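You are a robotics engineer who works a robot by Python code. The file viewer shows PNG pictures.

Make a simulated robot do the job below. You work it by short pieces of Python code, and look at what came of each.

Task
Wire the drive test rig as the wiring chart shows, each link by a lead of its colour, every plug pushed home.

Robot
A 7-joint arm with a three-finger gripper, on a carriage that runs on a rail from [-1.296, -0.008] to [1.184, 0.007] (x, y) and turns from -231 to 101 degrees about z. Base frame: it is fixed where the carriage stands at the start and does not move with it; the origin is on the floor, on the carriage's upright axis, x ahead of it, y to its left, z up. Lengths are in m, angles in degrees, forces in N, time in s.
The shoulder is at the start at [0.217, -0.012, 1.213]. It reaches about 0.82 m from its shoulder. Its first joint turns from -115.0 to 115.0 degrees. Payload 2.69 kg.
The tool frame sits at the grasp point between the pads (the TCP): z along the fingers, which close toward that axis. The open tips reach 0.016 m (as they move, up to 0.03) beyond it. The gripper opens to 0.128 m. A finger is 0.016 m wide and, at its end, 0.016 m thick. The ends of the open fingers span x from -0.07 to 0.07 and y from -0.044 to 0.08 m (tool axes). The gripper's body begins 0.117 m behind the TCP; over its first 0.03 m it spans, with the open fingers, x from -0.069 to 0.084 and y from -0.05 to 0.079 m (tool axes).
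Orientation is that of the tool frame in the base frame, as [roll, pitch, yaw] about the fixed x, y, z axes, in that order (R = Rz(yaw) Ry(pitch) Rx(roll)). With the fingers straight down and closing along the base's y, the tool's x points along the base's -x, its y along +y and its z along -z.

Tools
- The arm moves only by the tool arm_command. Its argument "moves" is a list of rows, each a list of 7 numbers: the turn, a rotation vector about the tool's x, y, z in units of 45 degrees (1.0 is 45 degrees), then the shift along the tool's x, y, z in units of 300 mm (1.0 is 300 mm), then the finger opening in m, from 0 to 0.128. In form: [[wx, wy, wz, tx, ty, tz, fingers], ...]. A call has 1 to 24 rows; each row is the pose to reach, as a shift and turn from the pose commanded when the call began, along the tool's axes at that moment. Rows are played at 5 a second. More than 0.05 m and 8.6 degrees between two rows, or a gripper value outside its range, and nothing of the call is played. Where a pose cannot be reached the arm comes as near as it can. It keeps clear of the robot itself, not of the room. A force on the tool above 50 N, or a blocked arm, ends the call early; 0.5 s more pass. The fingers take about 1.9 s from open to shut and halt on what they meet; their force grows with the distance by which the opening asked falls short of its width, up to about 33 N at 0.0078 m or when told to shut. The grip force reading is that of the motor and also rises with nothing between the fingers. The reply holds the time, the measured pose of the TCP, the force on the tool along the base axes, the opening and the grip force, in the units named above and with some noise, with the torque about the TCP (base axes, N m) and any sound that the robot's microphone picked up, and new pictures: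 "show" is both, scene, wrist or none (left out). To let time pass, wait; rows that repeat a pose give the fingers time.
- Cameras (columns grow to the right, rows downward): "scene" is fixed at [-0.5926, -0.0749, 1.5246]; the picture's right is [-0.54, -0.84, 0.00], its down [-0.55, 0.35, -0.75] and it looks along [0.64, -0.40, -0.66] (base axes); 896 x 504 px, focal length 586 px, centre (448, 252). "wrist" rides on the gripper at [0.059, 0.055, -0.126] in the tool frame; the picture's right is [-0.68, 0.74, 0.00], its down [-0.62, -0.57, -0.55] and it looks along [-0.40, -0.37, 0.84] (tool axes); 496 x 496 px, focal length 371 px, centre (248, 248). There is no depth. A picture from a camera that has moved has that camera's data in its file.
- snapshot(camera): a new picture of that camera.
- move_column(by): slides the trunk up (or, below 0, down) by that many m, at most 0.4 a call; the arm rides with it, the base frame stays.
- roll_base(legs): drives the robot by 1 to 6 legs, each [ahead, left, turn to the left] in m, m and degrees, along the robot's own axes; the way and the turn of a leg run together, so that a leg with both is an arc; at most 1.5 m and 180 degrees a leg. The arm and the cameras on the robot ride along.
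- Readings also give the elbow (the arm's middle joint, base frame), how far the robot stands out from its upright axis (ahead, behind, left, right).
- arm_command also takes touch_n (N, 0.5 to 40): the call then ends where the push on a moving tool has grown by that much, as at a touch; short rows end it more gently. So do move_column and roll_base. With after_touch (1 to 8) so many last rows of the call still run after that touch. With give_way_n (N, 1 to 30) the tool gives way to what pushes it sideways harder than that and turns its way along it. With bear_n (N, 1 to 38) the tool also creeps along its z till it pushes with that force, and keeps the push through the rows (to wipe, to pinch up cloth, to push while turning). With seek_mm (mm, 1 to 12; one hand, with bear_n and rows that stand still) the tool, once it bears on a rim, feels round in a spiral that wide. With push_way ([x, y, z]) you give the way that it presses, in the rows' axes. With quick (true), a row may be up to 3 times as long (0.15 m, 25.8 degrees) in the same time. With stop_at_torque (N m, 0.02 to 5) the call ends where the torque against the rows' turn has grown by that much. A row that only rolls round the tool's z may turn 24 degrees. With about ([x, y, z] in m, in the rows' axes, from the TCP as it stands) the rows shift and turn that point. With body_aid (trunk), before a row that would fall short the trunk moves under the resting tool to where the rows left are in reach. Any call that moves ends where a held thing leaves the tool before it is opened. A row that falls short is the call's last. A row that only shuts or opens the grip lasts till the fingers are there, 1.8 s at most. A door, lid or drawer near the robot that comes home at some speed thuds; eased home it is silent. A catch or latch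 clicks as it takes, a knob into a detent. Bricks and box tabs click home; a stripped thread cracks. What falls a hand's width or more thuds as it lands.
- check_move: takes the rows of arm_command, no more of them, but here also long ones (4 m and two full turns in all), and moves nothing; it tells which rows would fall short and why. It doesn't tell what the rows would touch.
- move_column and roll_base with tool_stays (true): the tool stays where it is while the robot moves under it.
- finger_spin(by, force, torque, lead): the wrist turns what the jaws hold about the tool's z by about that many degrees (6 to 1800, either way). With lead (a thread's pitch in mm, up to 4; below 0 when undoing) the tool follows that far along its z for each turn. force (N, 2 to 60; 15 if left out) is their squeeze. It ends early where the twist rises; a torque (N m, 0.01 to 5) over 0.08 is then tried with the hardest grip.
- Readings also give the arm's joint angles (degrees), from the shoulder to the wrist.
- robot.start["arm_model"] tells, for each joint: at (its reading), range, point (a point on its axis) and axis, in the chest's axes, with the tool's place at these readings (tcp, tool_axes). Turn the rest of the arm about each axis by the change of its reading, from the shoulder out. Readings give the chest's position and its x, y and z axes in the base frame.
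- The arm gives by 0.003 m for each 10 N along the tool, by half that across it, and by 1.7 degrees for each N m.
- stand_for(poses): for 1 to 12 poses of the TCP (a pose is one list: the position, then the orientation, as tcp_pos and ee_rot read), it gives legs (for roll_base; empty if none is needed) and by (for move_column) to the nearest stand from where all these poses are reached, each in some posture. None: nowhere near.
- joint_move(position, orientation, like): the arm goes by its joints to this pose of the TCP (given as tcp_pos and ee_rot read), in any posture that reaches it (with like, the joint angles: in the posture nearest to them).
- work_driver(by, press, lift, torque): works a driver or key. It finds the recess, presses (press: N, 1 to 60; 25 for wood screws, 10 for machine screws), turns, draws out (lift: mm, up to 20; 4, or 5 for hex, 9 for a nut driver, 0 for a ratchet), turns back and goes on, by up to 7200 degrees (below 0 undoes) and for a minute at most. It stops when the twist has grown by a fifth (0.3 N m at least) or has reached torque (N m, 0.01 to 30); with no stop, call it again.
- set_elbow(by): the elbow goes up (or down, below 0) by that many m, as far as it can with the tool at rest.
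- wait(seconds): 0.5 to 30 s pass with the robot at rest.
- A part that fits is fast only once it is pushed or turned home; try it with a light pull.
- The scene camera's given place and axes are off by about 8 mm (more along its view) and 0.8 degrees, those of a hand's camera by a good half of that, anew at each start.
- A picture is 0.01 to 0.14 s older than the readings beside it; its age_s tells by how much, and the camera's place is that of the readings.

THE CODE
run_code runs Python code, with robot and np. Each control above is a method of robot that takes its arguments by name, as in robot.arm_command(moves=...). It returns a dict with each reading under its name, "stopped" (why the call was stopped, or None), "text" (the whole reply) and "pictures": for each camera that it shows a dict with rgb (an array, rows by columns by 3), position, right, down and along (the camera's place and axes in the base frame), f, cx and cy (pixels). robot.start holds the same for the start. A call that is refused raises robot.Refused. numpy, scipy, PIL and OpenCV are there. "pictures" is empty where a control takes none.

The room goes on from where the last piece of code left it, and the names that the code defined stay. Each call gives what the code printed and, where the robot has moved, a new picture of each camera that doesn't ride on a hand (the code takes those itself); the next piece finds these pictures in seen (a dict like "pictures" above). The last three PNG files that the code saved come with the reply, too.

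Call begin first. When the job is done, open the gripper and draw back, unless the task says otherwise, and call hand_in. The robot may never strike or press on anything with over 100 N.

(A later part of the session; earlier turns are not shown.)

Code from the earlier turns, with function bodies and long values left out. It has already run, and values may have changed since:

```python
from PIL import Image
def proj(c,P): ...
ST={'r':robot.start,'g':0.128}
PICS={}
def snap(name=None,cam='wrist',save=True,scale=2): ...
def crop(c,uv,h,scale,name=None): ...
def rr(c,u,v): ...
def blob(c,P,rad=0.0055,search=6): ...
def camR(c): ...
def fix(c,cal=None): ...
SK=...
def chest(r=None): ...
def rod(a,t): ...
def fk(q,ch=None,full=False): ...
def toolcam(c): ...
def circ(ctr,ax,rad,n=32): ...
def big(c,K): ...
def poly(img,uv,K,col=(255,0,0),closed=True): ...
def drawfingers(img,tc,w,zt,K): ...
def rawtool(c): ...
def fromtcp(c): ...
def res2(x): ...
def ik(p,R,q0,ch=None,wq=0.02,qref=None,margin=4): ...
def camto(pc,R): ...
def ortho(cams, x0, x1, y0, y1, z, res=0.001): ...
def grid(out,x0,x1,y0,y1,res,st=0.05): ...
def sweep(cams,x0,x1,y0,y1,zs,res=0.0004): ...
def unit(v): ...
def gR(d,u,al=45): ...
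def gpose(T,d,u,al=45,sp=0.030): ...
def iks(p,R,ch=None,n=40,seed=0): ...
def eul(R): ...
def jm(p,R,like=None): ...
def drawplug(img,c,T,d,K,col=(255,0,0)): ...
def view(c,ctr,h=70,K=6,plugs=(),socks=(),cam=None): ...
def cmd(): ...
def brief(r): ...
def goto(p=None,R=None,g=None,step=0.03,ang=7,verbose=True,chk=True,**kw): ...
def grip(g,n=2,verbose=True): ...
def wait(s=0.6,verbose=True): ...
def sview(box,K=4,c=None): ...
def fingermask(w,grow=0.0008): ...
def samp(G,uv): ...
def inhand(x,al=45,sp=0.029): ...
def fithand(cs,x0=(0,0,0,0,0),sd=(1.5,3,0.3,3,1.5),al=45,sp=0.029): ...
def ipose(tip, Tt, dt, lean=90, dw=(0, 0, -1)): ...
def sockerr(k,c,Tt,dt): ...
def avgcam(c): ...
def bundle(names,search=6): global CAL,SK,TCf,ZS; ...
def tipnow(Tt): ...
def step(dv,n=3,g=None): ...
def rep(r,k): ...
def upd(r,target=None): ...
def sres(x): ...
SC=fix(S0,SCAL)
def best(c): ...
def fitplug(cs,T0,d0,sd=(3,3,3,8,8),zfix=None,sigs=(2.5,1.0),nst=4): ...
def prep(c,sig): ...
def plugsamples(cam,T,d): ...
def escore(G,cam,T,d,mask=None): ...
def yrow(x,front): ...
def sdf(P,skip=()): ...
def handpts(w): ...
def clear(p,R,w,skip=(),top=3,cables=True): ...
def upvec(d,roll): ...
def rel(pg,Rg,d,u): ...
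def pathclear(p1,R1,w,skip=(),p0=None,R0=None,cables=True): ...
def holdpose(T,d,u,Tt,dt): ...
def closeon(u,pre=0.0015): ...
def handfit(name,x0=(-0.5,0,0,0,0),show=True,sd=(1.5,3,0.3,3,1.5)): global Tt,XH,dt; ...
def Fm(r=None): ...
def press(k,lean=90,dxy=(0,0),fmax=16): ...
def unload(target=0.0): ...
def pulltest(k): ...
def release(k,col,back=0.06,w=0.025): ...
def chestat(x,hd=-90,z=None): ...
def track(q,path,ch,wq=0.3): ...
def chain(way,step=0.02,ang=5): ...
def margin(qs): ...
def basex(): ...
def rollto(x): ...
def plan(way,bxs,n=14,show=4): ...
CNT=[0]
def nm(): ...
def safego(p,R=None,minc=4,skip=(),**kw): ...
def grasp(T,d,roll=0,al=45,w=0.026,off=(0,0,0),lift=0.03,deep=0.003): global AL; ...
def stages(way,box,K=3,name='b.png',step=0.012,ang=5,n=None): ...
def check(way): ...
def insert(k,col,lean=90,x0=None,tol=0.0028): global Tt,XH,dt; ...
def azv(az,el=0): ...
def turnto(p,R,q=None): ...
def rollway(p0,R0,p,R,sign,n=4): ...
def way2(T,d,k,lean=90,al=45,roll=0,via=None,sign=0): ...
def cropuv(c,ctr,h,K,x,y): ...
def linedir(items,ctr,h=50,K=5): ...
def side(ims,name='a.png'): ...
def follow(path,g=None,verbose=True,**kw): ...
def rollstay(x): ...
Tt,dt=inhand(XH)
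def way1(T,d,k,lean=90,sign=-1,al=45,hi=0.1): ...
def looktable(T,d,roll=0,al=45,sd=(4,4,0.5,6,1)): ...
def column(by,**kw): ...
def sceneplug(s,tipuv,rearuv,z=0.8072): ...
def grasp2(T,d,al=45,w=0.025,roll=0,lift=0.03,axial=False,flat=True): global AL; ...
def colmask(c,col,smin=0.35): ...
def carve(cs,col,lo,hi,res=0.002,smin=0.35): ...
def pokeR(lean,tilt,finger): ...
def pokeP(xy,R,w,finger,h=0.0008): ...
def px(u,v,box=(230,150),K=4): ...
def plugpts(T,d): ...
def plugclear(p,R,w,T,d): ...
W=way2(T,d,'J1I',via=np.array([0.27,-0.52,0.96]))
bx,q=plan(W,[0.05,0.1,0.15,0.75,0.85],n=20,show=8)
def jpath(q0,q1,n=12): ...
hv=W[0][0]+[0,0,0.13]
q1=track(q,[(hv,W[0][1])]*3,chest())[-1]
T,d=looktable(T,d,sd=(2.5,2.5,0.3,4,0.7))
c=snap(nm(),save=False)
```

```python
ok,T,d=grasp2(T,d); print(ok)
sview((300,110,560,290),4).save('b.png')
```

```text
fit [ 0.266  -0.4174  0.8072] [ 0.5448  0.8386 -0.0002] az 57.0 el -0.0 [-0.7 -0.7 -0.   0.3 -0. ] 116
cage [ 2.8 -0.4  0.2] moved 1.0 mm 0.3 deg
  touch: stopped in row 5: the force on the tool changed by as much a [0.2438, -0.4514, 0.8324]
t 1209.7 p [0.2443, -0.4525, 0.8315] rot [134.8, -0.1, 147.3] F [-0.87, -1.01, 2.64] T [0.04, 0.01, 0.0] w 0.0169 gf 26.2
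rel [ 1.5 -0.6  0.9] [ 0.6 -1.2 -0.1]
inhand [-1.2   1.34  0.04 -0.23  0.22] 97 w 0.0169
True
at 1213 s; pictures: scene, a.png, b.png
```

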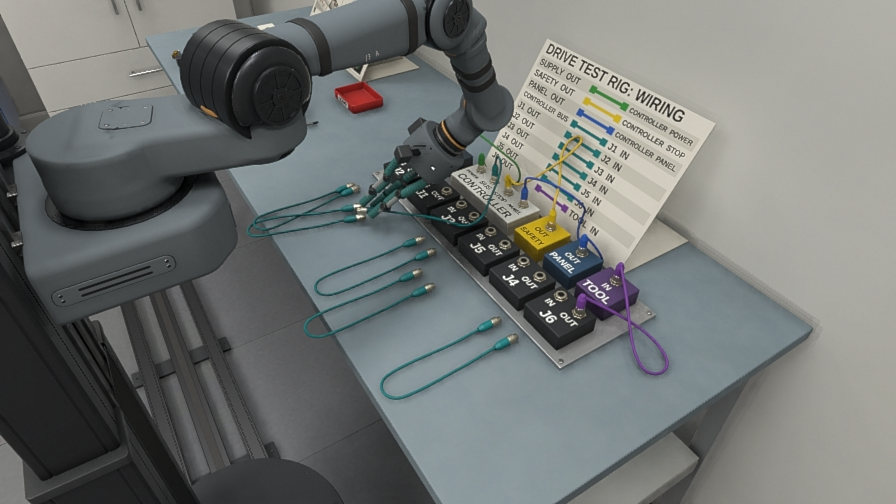

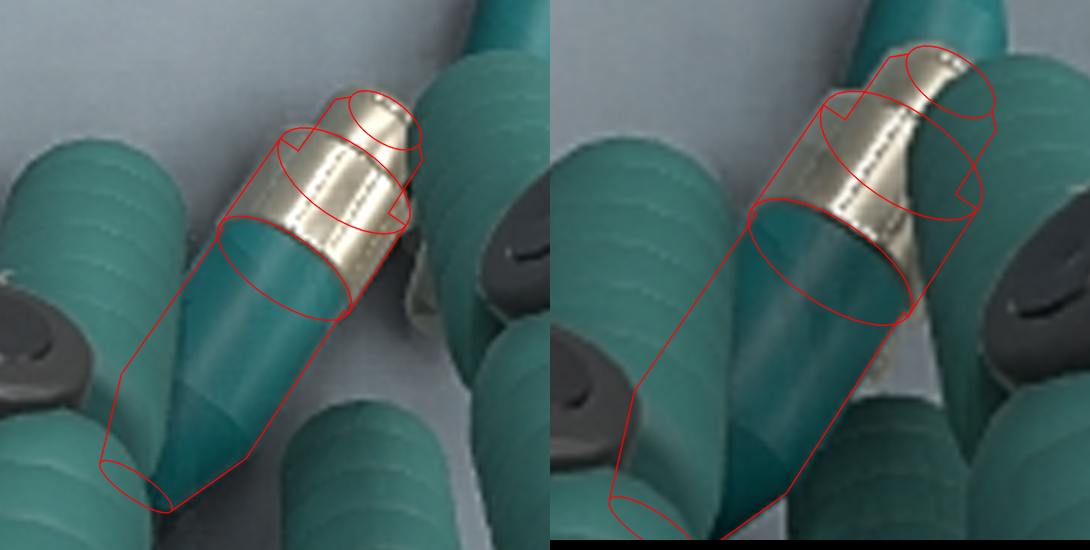

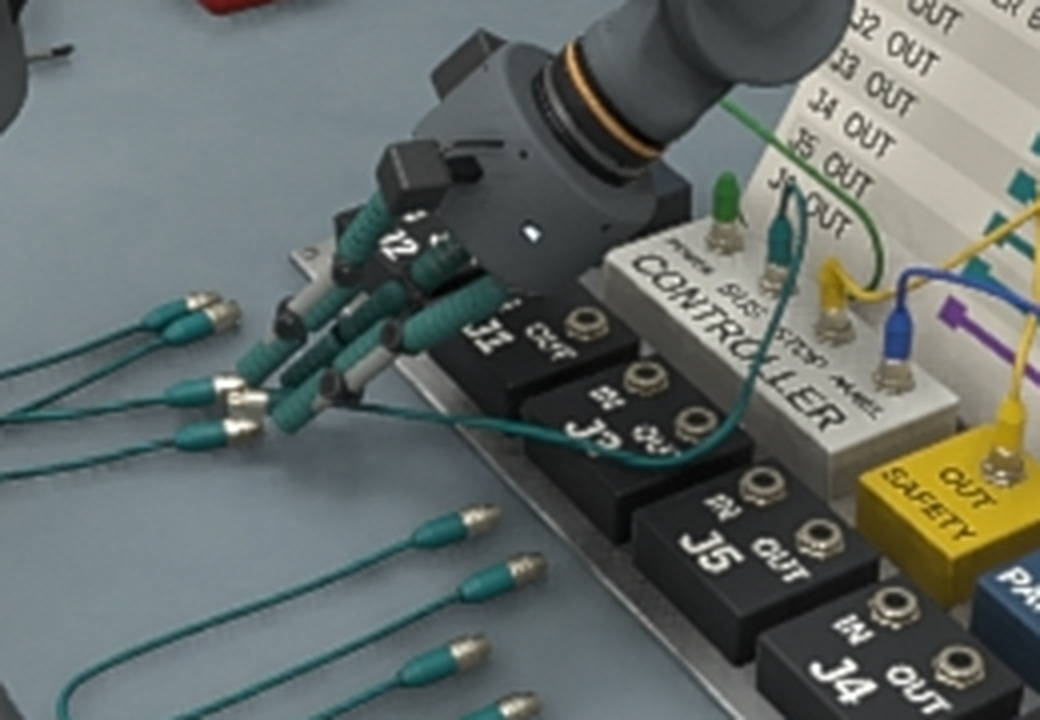

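```python
pI,RI=ipose(SK['J1I']+[0,0,0.02],Tt,dt,90)
p0,R0=cmd()
a=p0+[0.01,0,0.06]
way=[(a,R0)]+rollway(a,R0,np.array([0.29,-0.53,0.96]),RI,0,3)
stages(way,(340,90,600,290),3)
print(Fm(ST['r']))
```

```text
[ 0.18  0.17 -0.09]
at 1226 s; pictures: scene, b.png
```

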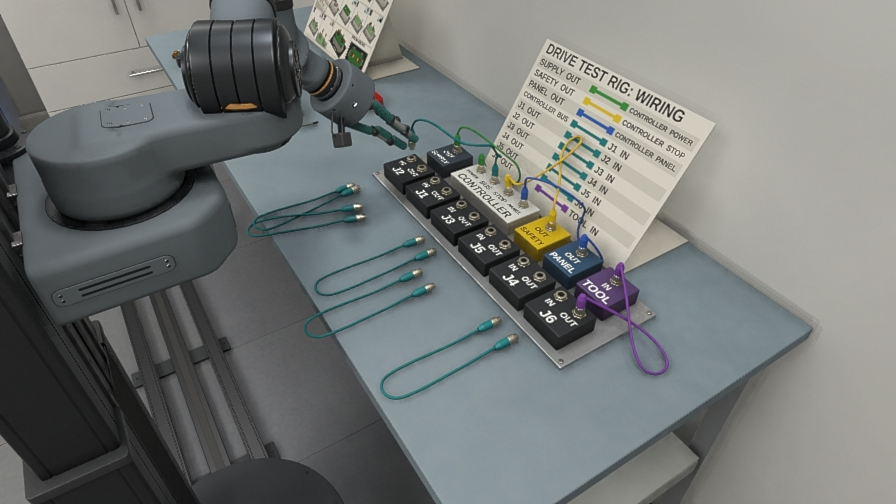

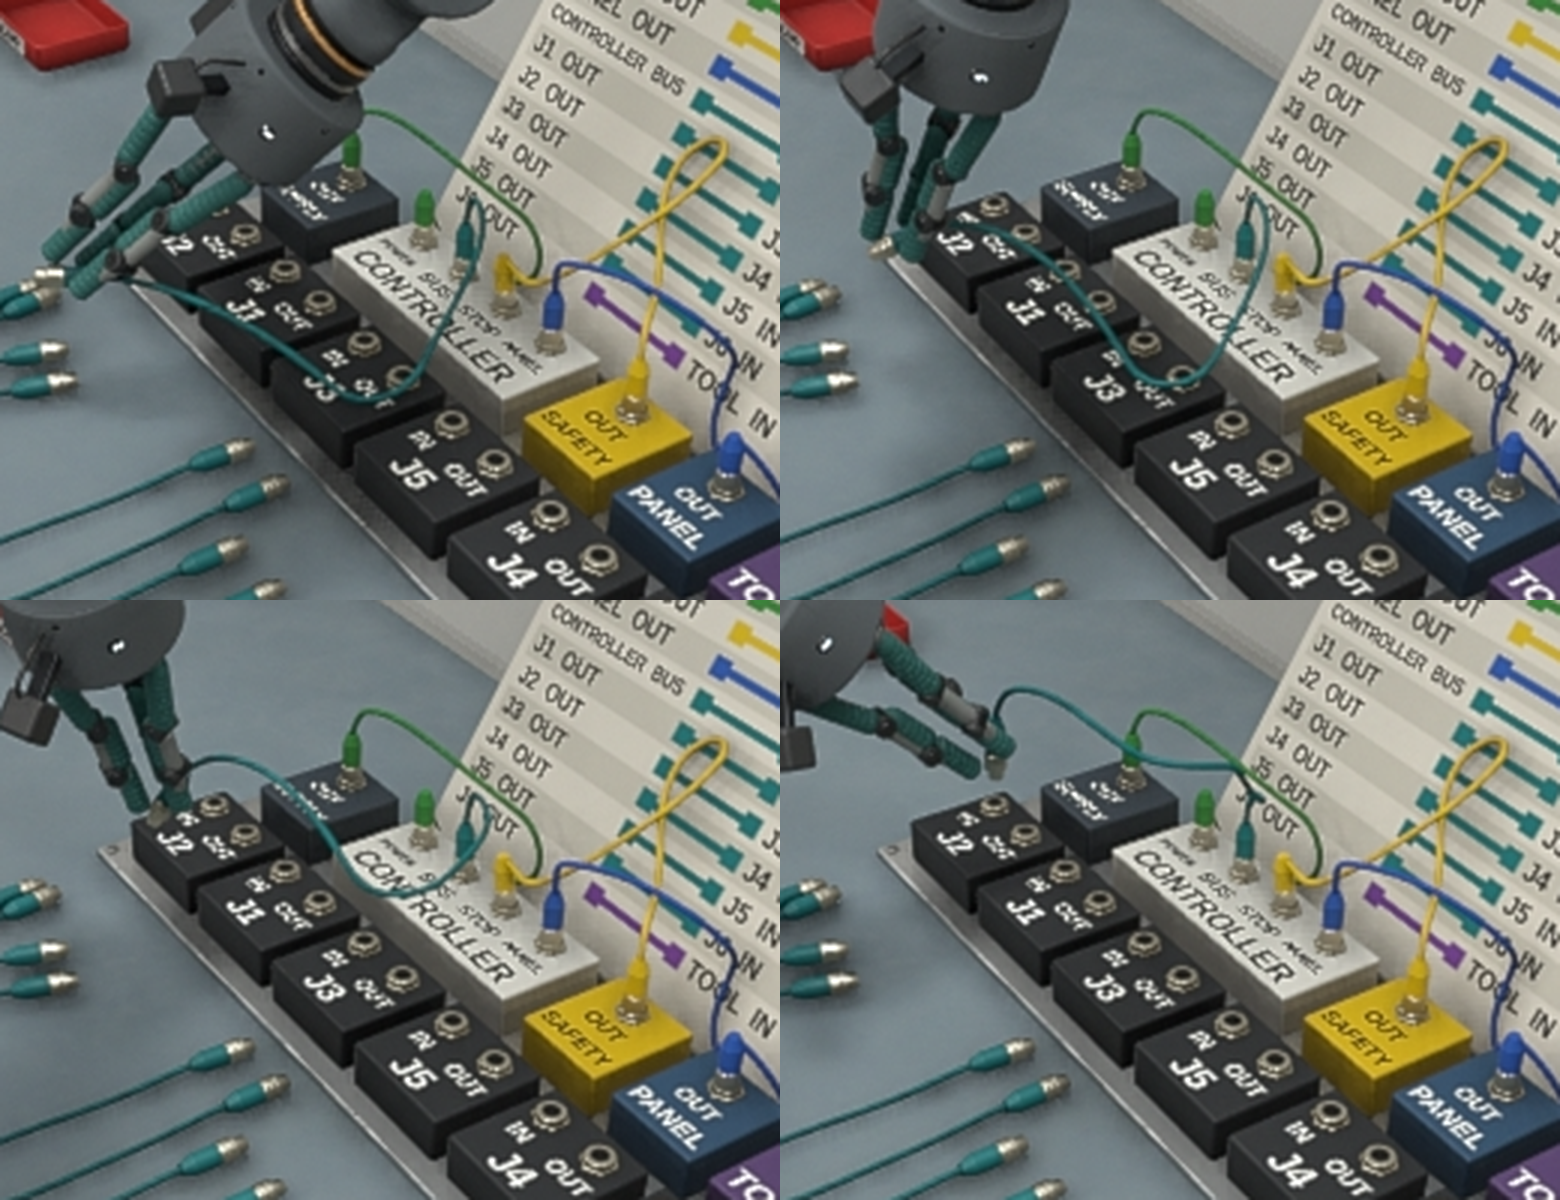

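```python
stages([(pI+[0,-0.02,0.035],RI),(pI,RI)],(340,70,600,270),3)
print(Fm(ST['r']))
c=snap(nm(),save=False); Image.fromarray(big(c,2)).save('a.png')
```

```text
[-0.09 -0.17 -0.46]
at 1233 s; pictures: scene, b.png, a.png
```

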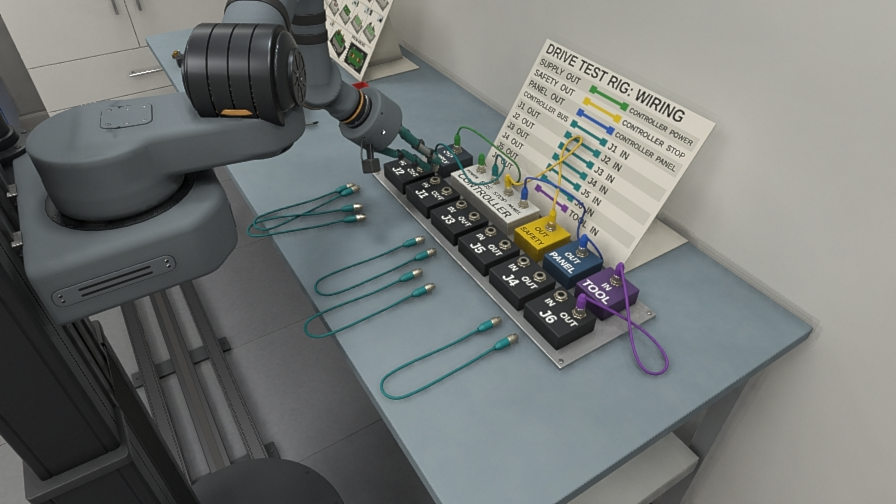

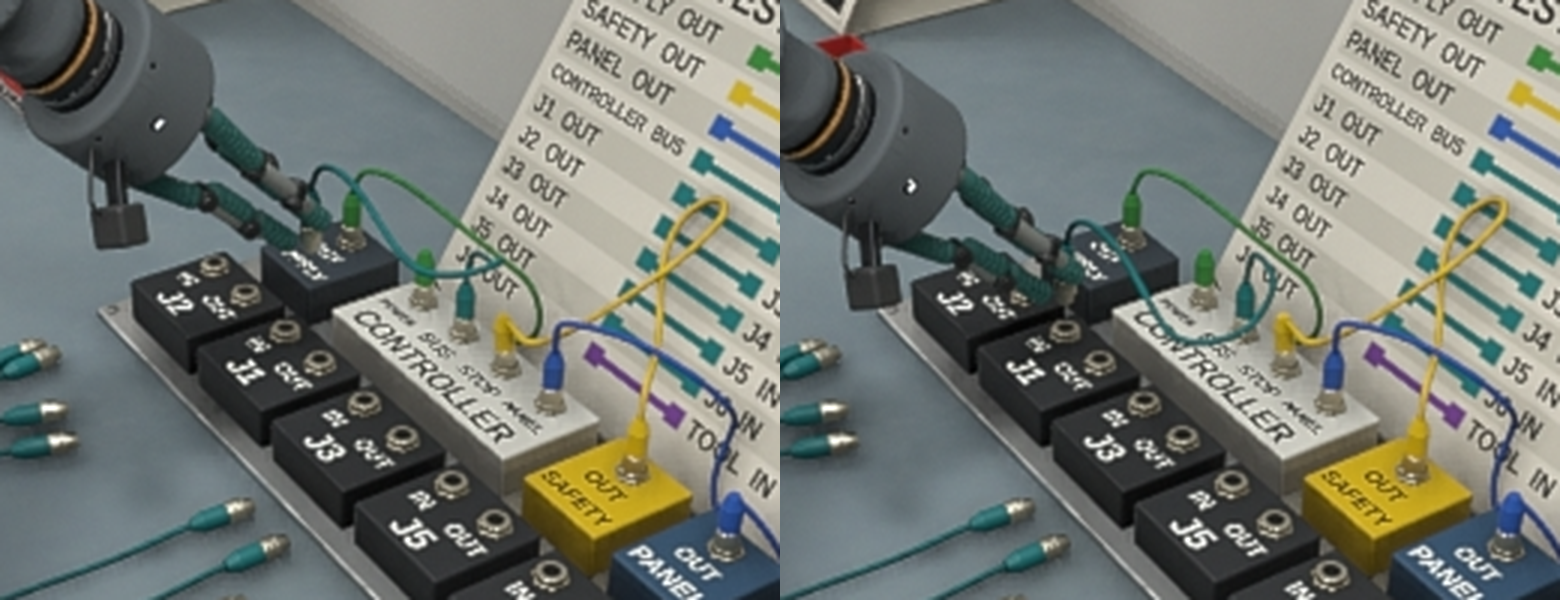

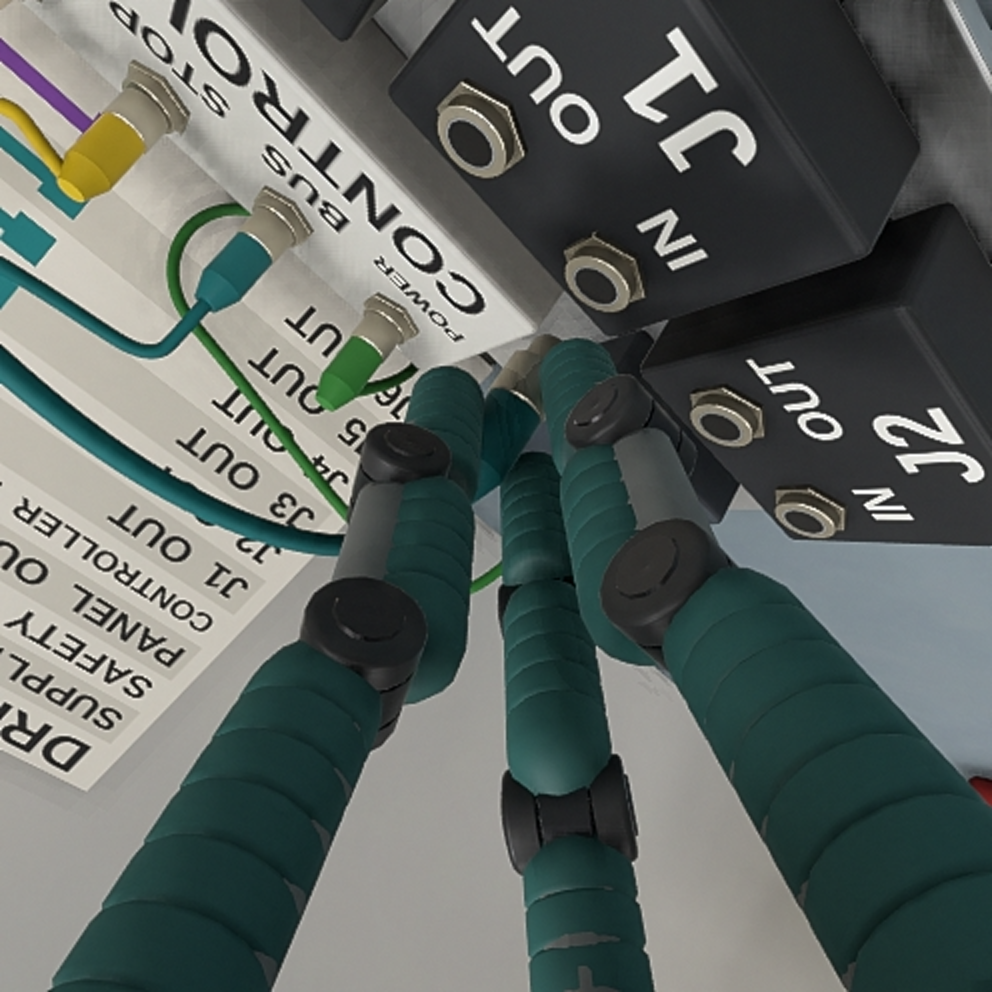

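```python
way=[ipose(SK['J1I']+[0,0,0.02],Tt,dt,ln) for ln in (110,130)]
print(check(way+[ipose(SK['J1I']+[0,0,-0.01],Tt,dt,130)]))
stages(way,(340,70,600,270),3)
print(Fm(ST['r']),ST['r']['joint angles'])
c=snap(nm(),save=False); Image.fromarray(big(c,2)).save('a.png')
```

```text
every row is in reach
[-0.32 -0.17 -0.2 ] [29.7, -63.3, 63.8, 125.3, 11.3, -62.9, -73.9]
at 1240 s; pictures: scene, b.png, a.png
```

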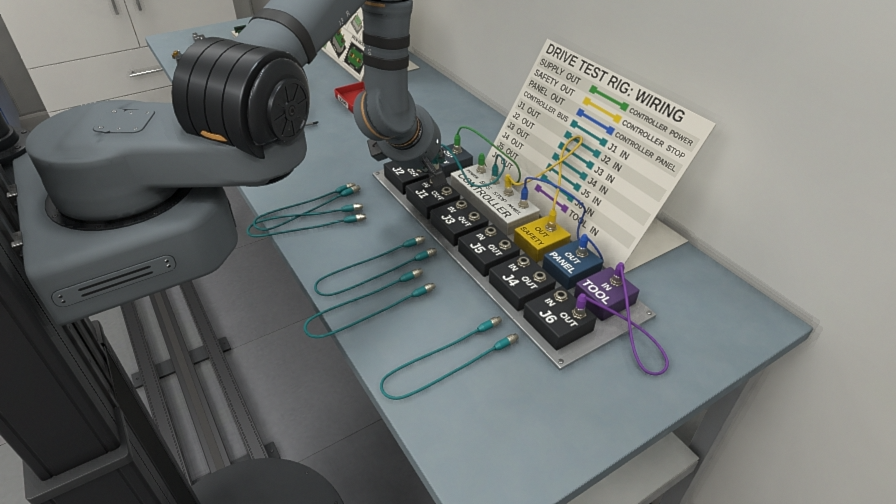

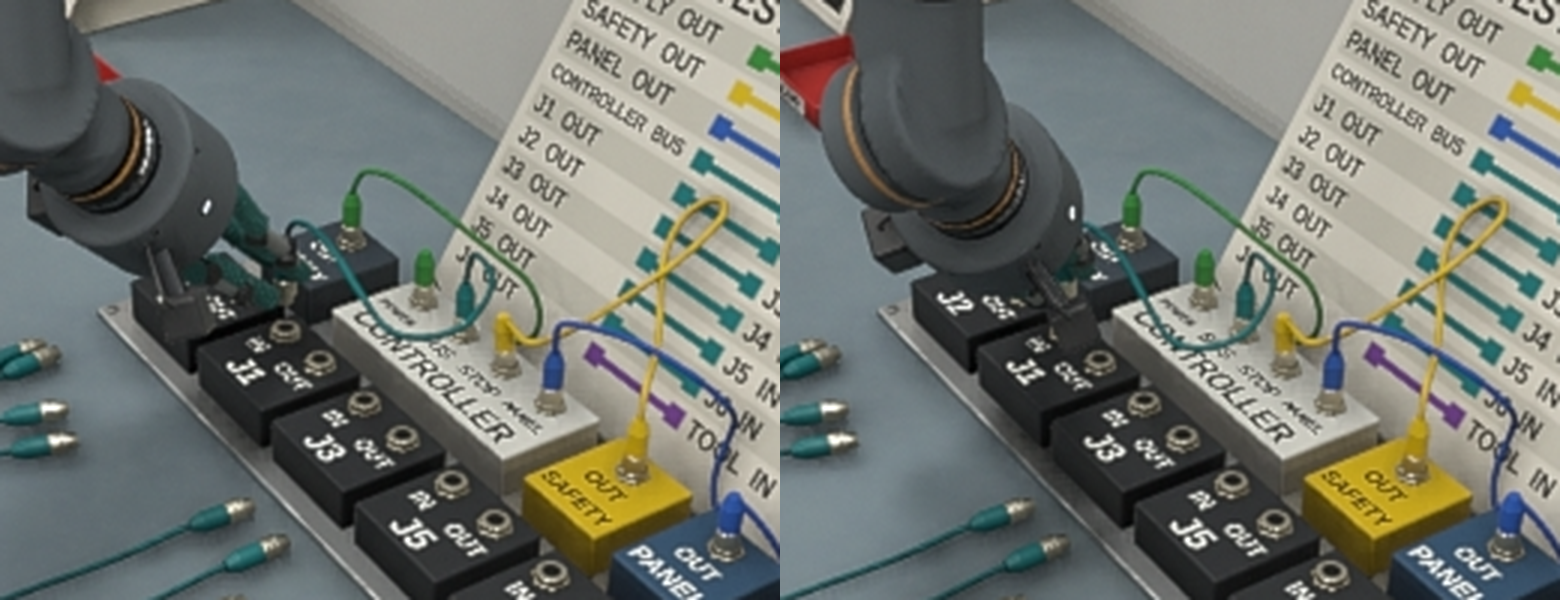

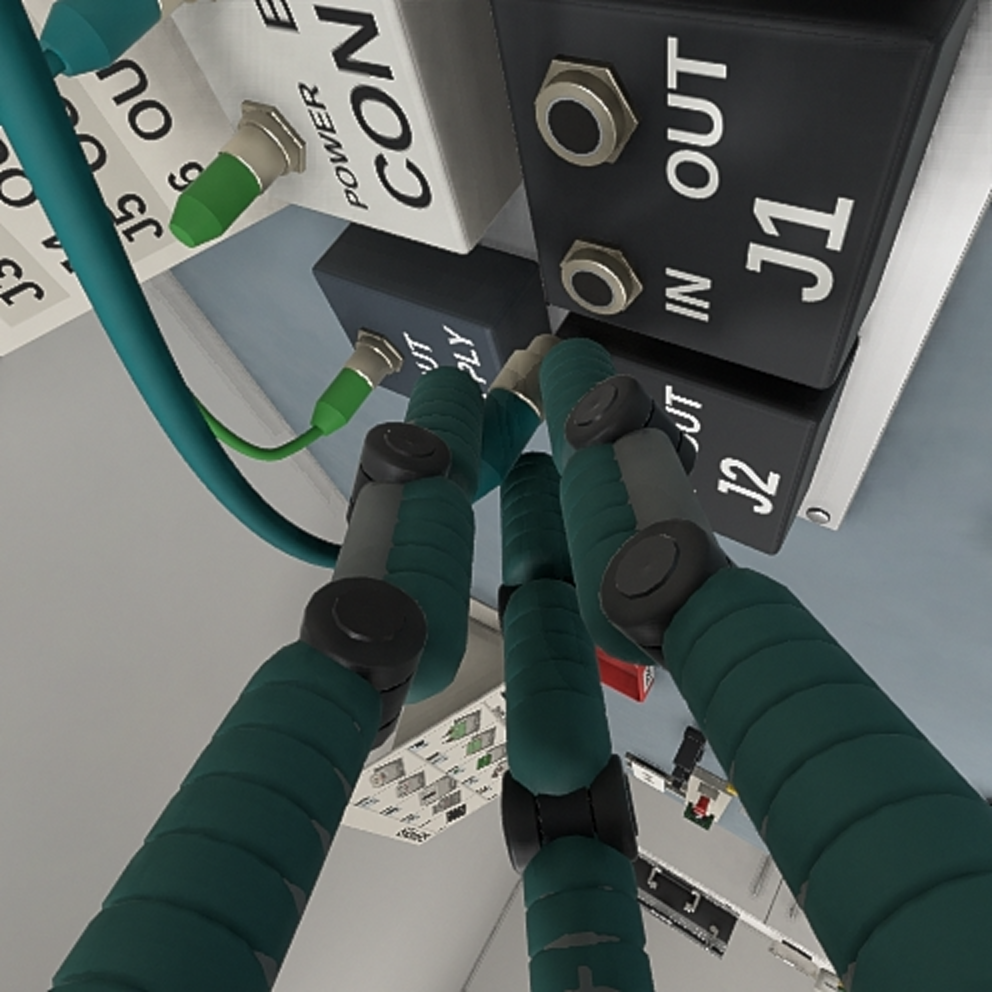

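```python
def dens(P,n=20):
    P=np.array(P,float); return np.concatenate([np.linspace(a,b,n,endpoint=False) for a,b in zip(P[:-1],P[1:])]+[P[-1:]])
def tri_curve(cA,ptsA,cB,ptsB,rng=(0.03,1.5)):
    B=dens(ptsB,40); out=[]
    for u,v in ptsA:
        ray=cA['along']+np.array(cA['right'])*(u-cA['cx'])/cA['f']+np.array(cA['down'])*(v-cA['cy'])/cA['f']
        P=cA['position']+np.arange(*rng,0.0005)[:,None]*ray
        P=P[(P-cB['position'])@cB['along']>0.05]
        uv=proj(cB,P); D=np.linalg.norm(uv[:,None]-B[None],axis=2).min(1); i=D.argmin(); out.append((P[i].round(3),round(D[i],1)))
    return out
cW=best(PICS['n%d'%(CNT[0]-1)])
scp=[(340+(u-780)/3,70+v/3) for u,v in [(1095,225),(1120,250),(1140,290),(1165,330),(1200,343),(1240,335),(1268,305),(1274,275),(1258,257)]]
for o in tri_curve(cW,[(u/2,v/2) for u,v in [(340,545),(280,538),(200,505),(100,435),(0,352)]],SC,scp[:6],(0.05,0.4)): print(o)
for o in tri_curve(cW,[(u/2,v/2) for u,v in [(195,320),(150,352),(80,320),(0,270)]],SC,scp[5:],(0.05,0.4)): print(o)
```

```text
(array([ 0.256, -0.609,  0.934]), np.float64(2.6))
(array([ 0.243, -0.601,  0.942]), np.float64(1.8))
(array([ 0.226, -0.594,  0.946]), np.float64(0.1))
(array([ 0.205, -0.592,  0.947]), np.float64(0.1))
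(array([ 0.187, -0.589,  0.946]), np.float64(0.1))
(array([ 0.203, -0.72 ,  0.883]), np.float64(0.1))
(array([ 0.199, -0.703,  0.905]), np.float64(0.4))
(array([ 0.181, -0.693,  0.913]), np.float64(0.1))
(array([ 0.16 , -0.686,  0.917]), np.float64(0.1))
at 1240 s; pictures: none, as the robot has not moved
```

```python
pI,RI=ipose(SK['J1I']+[0,0,0.02],Tt,dt,90)
pJ,RJ=ipose(SK['J1I']+[0,0,0.02],Tt,dt,110)
way=[(np.array([0.30,-0.58,0.96]),RJ),(np.array([0.38,-0.62,0.99]),RJ),(np.array([0.46,-0.66,0.98]),RJ)]
print(check(way))
stages(way,(340,50,600,250),3)
print(Fm(ST['r']),ST['r']['joint angles'])
```

```text
every row is in reach
[-0.3  -0.03 -0.19] [-16.2, -32.3, 58.0, 95.7, 61.4, -28.2, -113.5]
at 1251 s; pictures: scene, b.png
```

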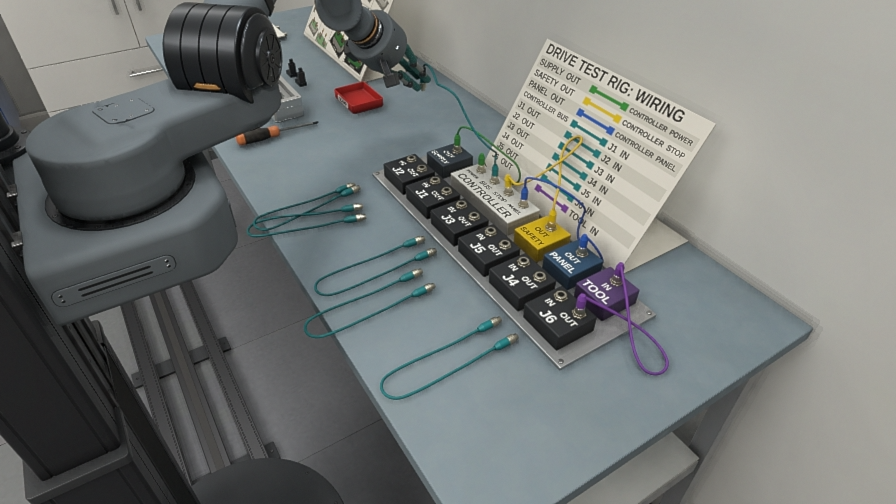

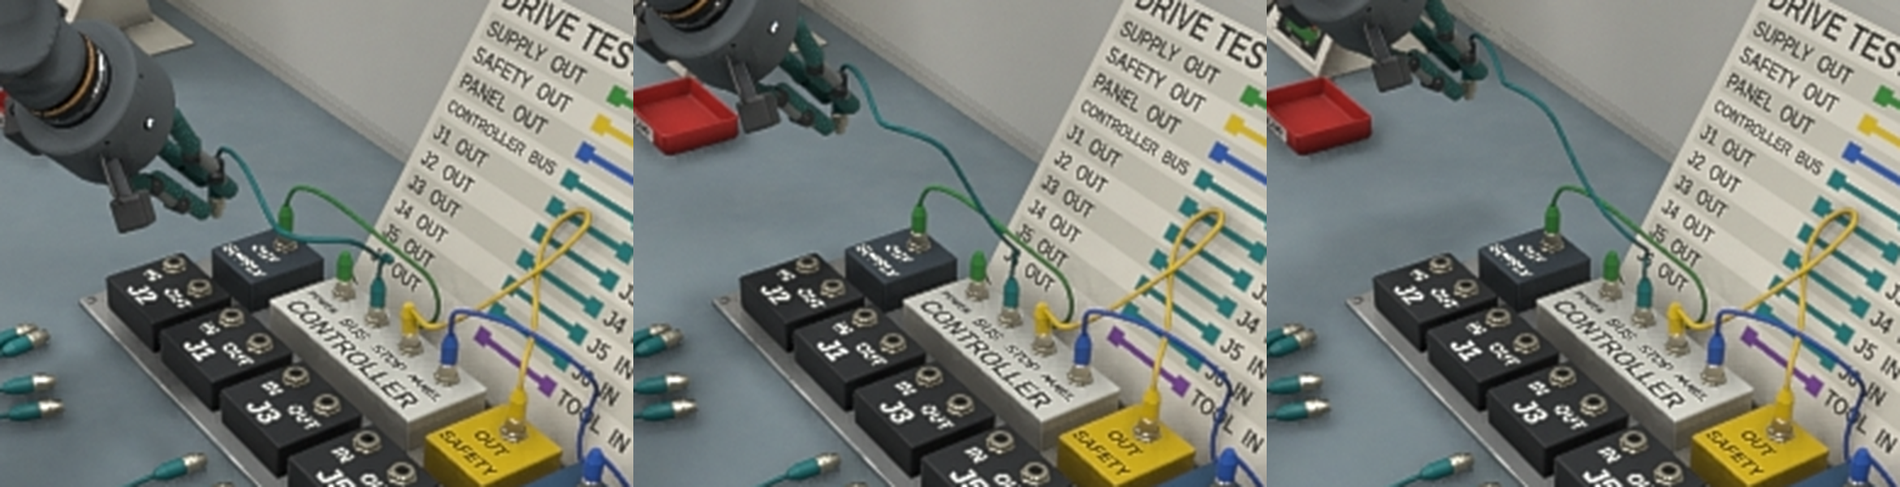

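```python
way=[(np.array([0.42,-0.58,0.93]),RJ),(np.array([0.34,-0.56,0.915]),RJ),(pJ,RJ)]
stages(way,(340,70,600,270),3)
print(Fm(ST['r']),ST['r']['joint angles'])
c=snap(nm(),save=False); Image.fromarray(big(c,2)).save('a.png')
```

```text
[-0.09  0.08 -0.58] [23.7, -71.9, 65.4, 124.7, 41.2, -63.2, -66.8]
at 1262 s; pictures: scene, b.png, a.png
```

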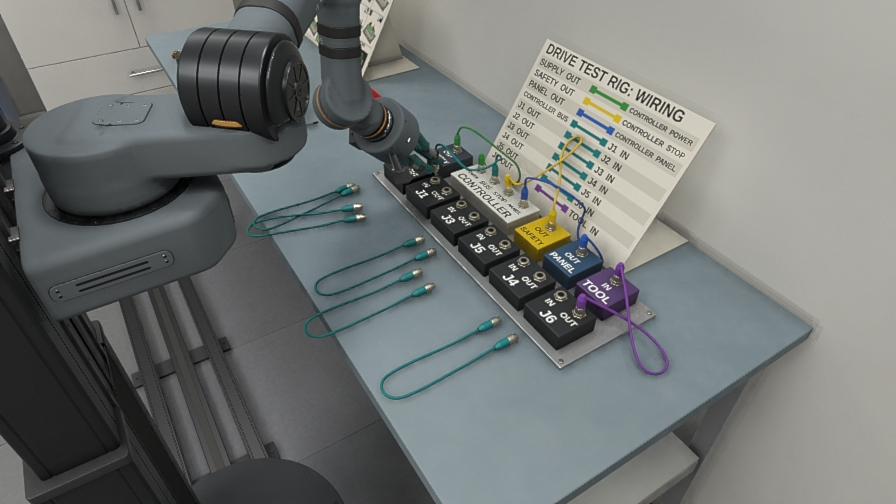

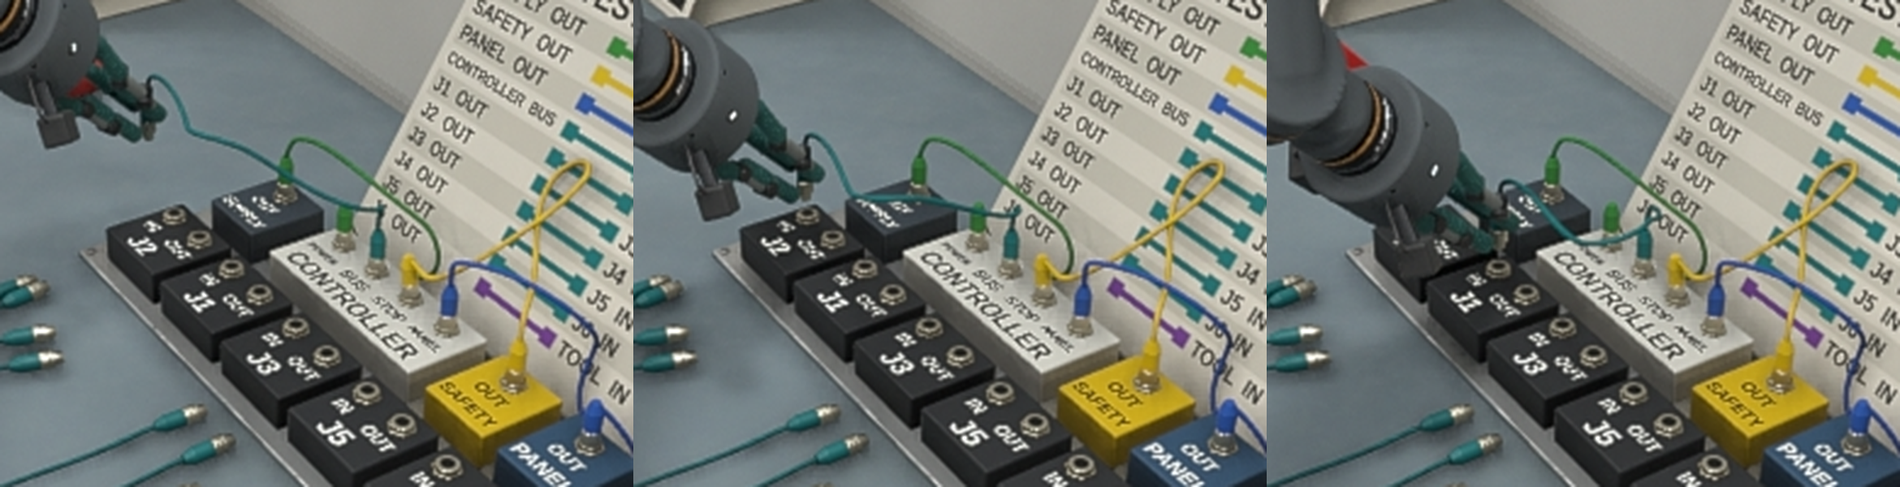

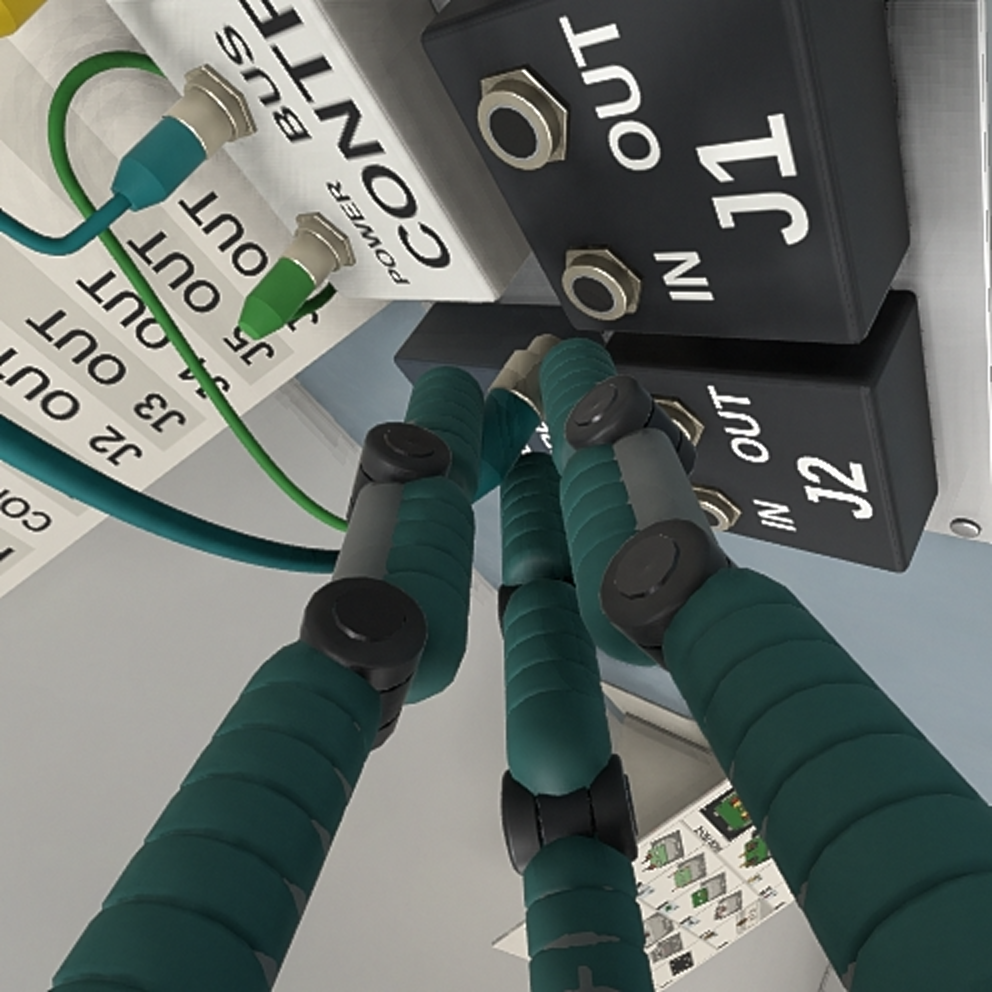

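```python
ok=insert('J1I','teal',lean=110); print(ok)
s=snap(nm(),'scene',save=False)
sview((340,70,600,270),4,s).save('b.png')
```

```text
inhand [-1.47  1.08  0.04  1.76  1.31] 113 w 0.0169
sock (array([-0.0005,  0.0003,  0.    ]), array([-0.0016,  0.0005,  0.019 ]), array([-0.0303,  0.0251, -0.9992]))
J1I OK 0.5:-0.3(0.1,-0.1) 1.2:1.4(-0.7,-0.7) 0.8:2.1(-0.6,-0.3) 2.2:5.4(-1.6,0.6) 2.5:7.2(-2.1,0.9) 4.4:8.1(-2.1,1.0) 4.6:9.2(-2.4,1.2) 3.7:11.4(-2.7,1.1) heard: snap 7.1:8.7(-2.4,0.5) 8.8:9.0(-1.1,0.4) 8.8:11.3(-1.7,-0.2) 9.0:15.7(-1.6,0.3)
pull [-2.  -1.7 -3. ] rise mm 0.9 depth 8.1 [-0.5 -1.   0.6]
True
at 1294 s; pictures: scene, a.png, b.png
```

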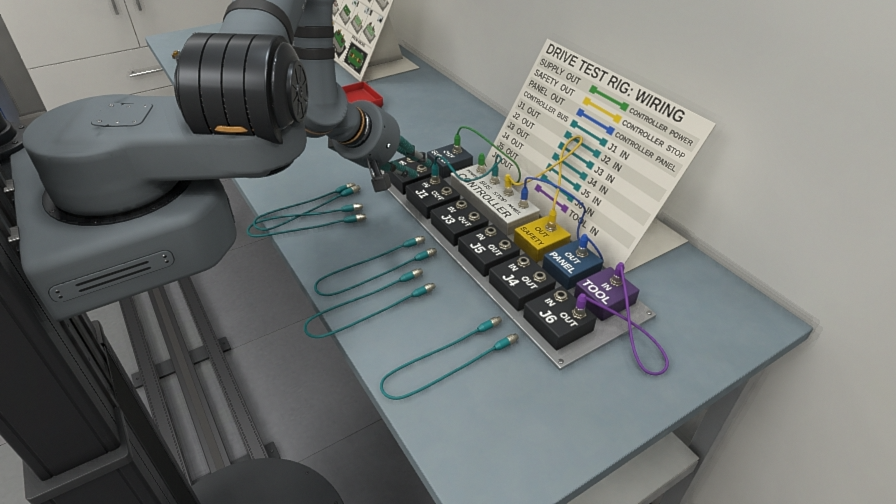

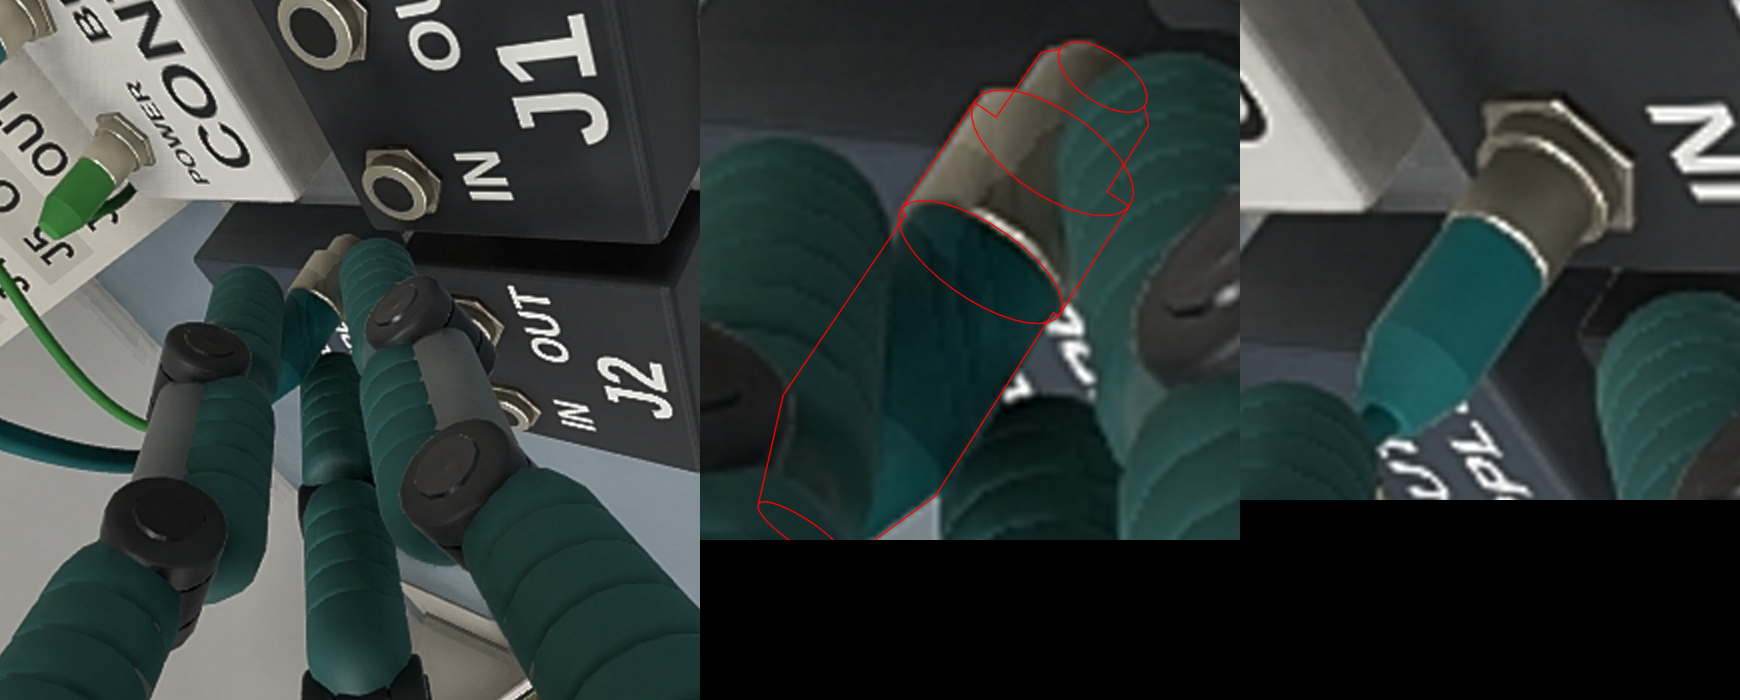

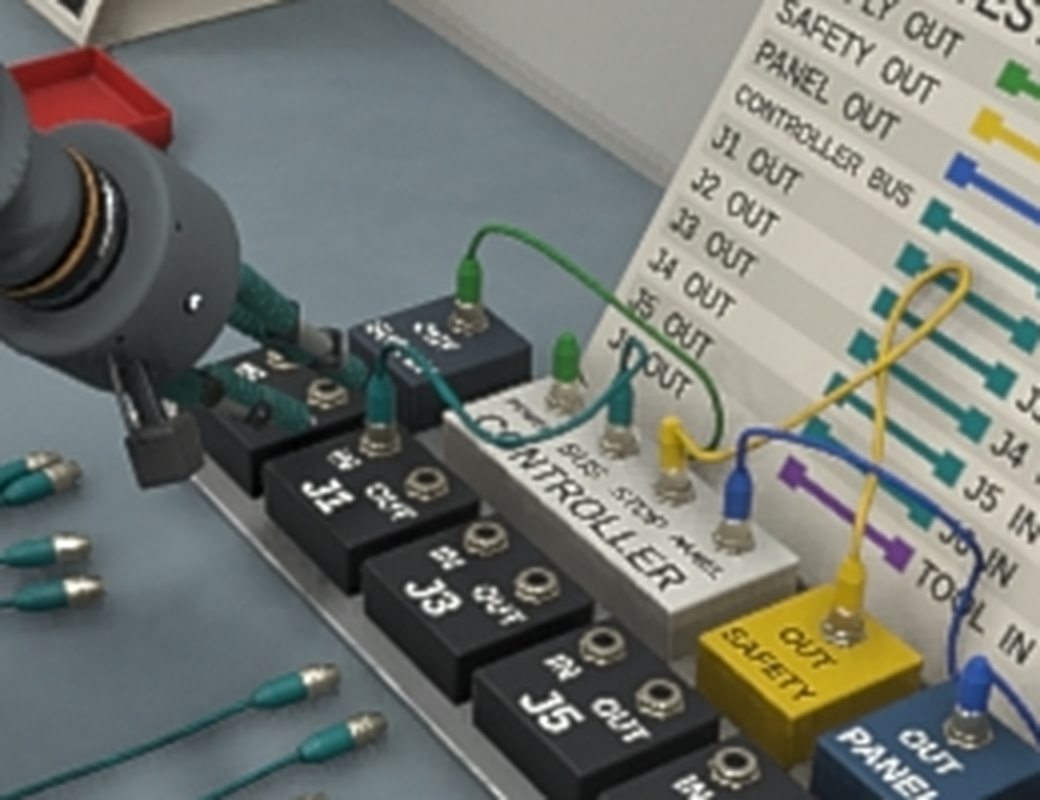

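```python
safego(cmd()[0]+[0,0.02,0.02],step=0.015)
grip(0.08,1,False)
safego(np.array([0.17,-0.47,1.0]),RI,step=0.015); wait(0.5,False)
c1=snap(nm(),save=False); s=snap(nm(),'scene',save=False)
Image.fromarray(big(c1,2)).save('a.png'); sview((400,120,560,240),6,s).save('b.png')
```

```text
at 1299 s; pictures: scene, a.png, b.png
```

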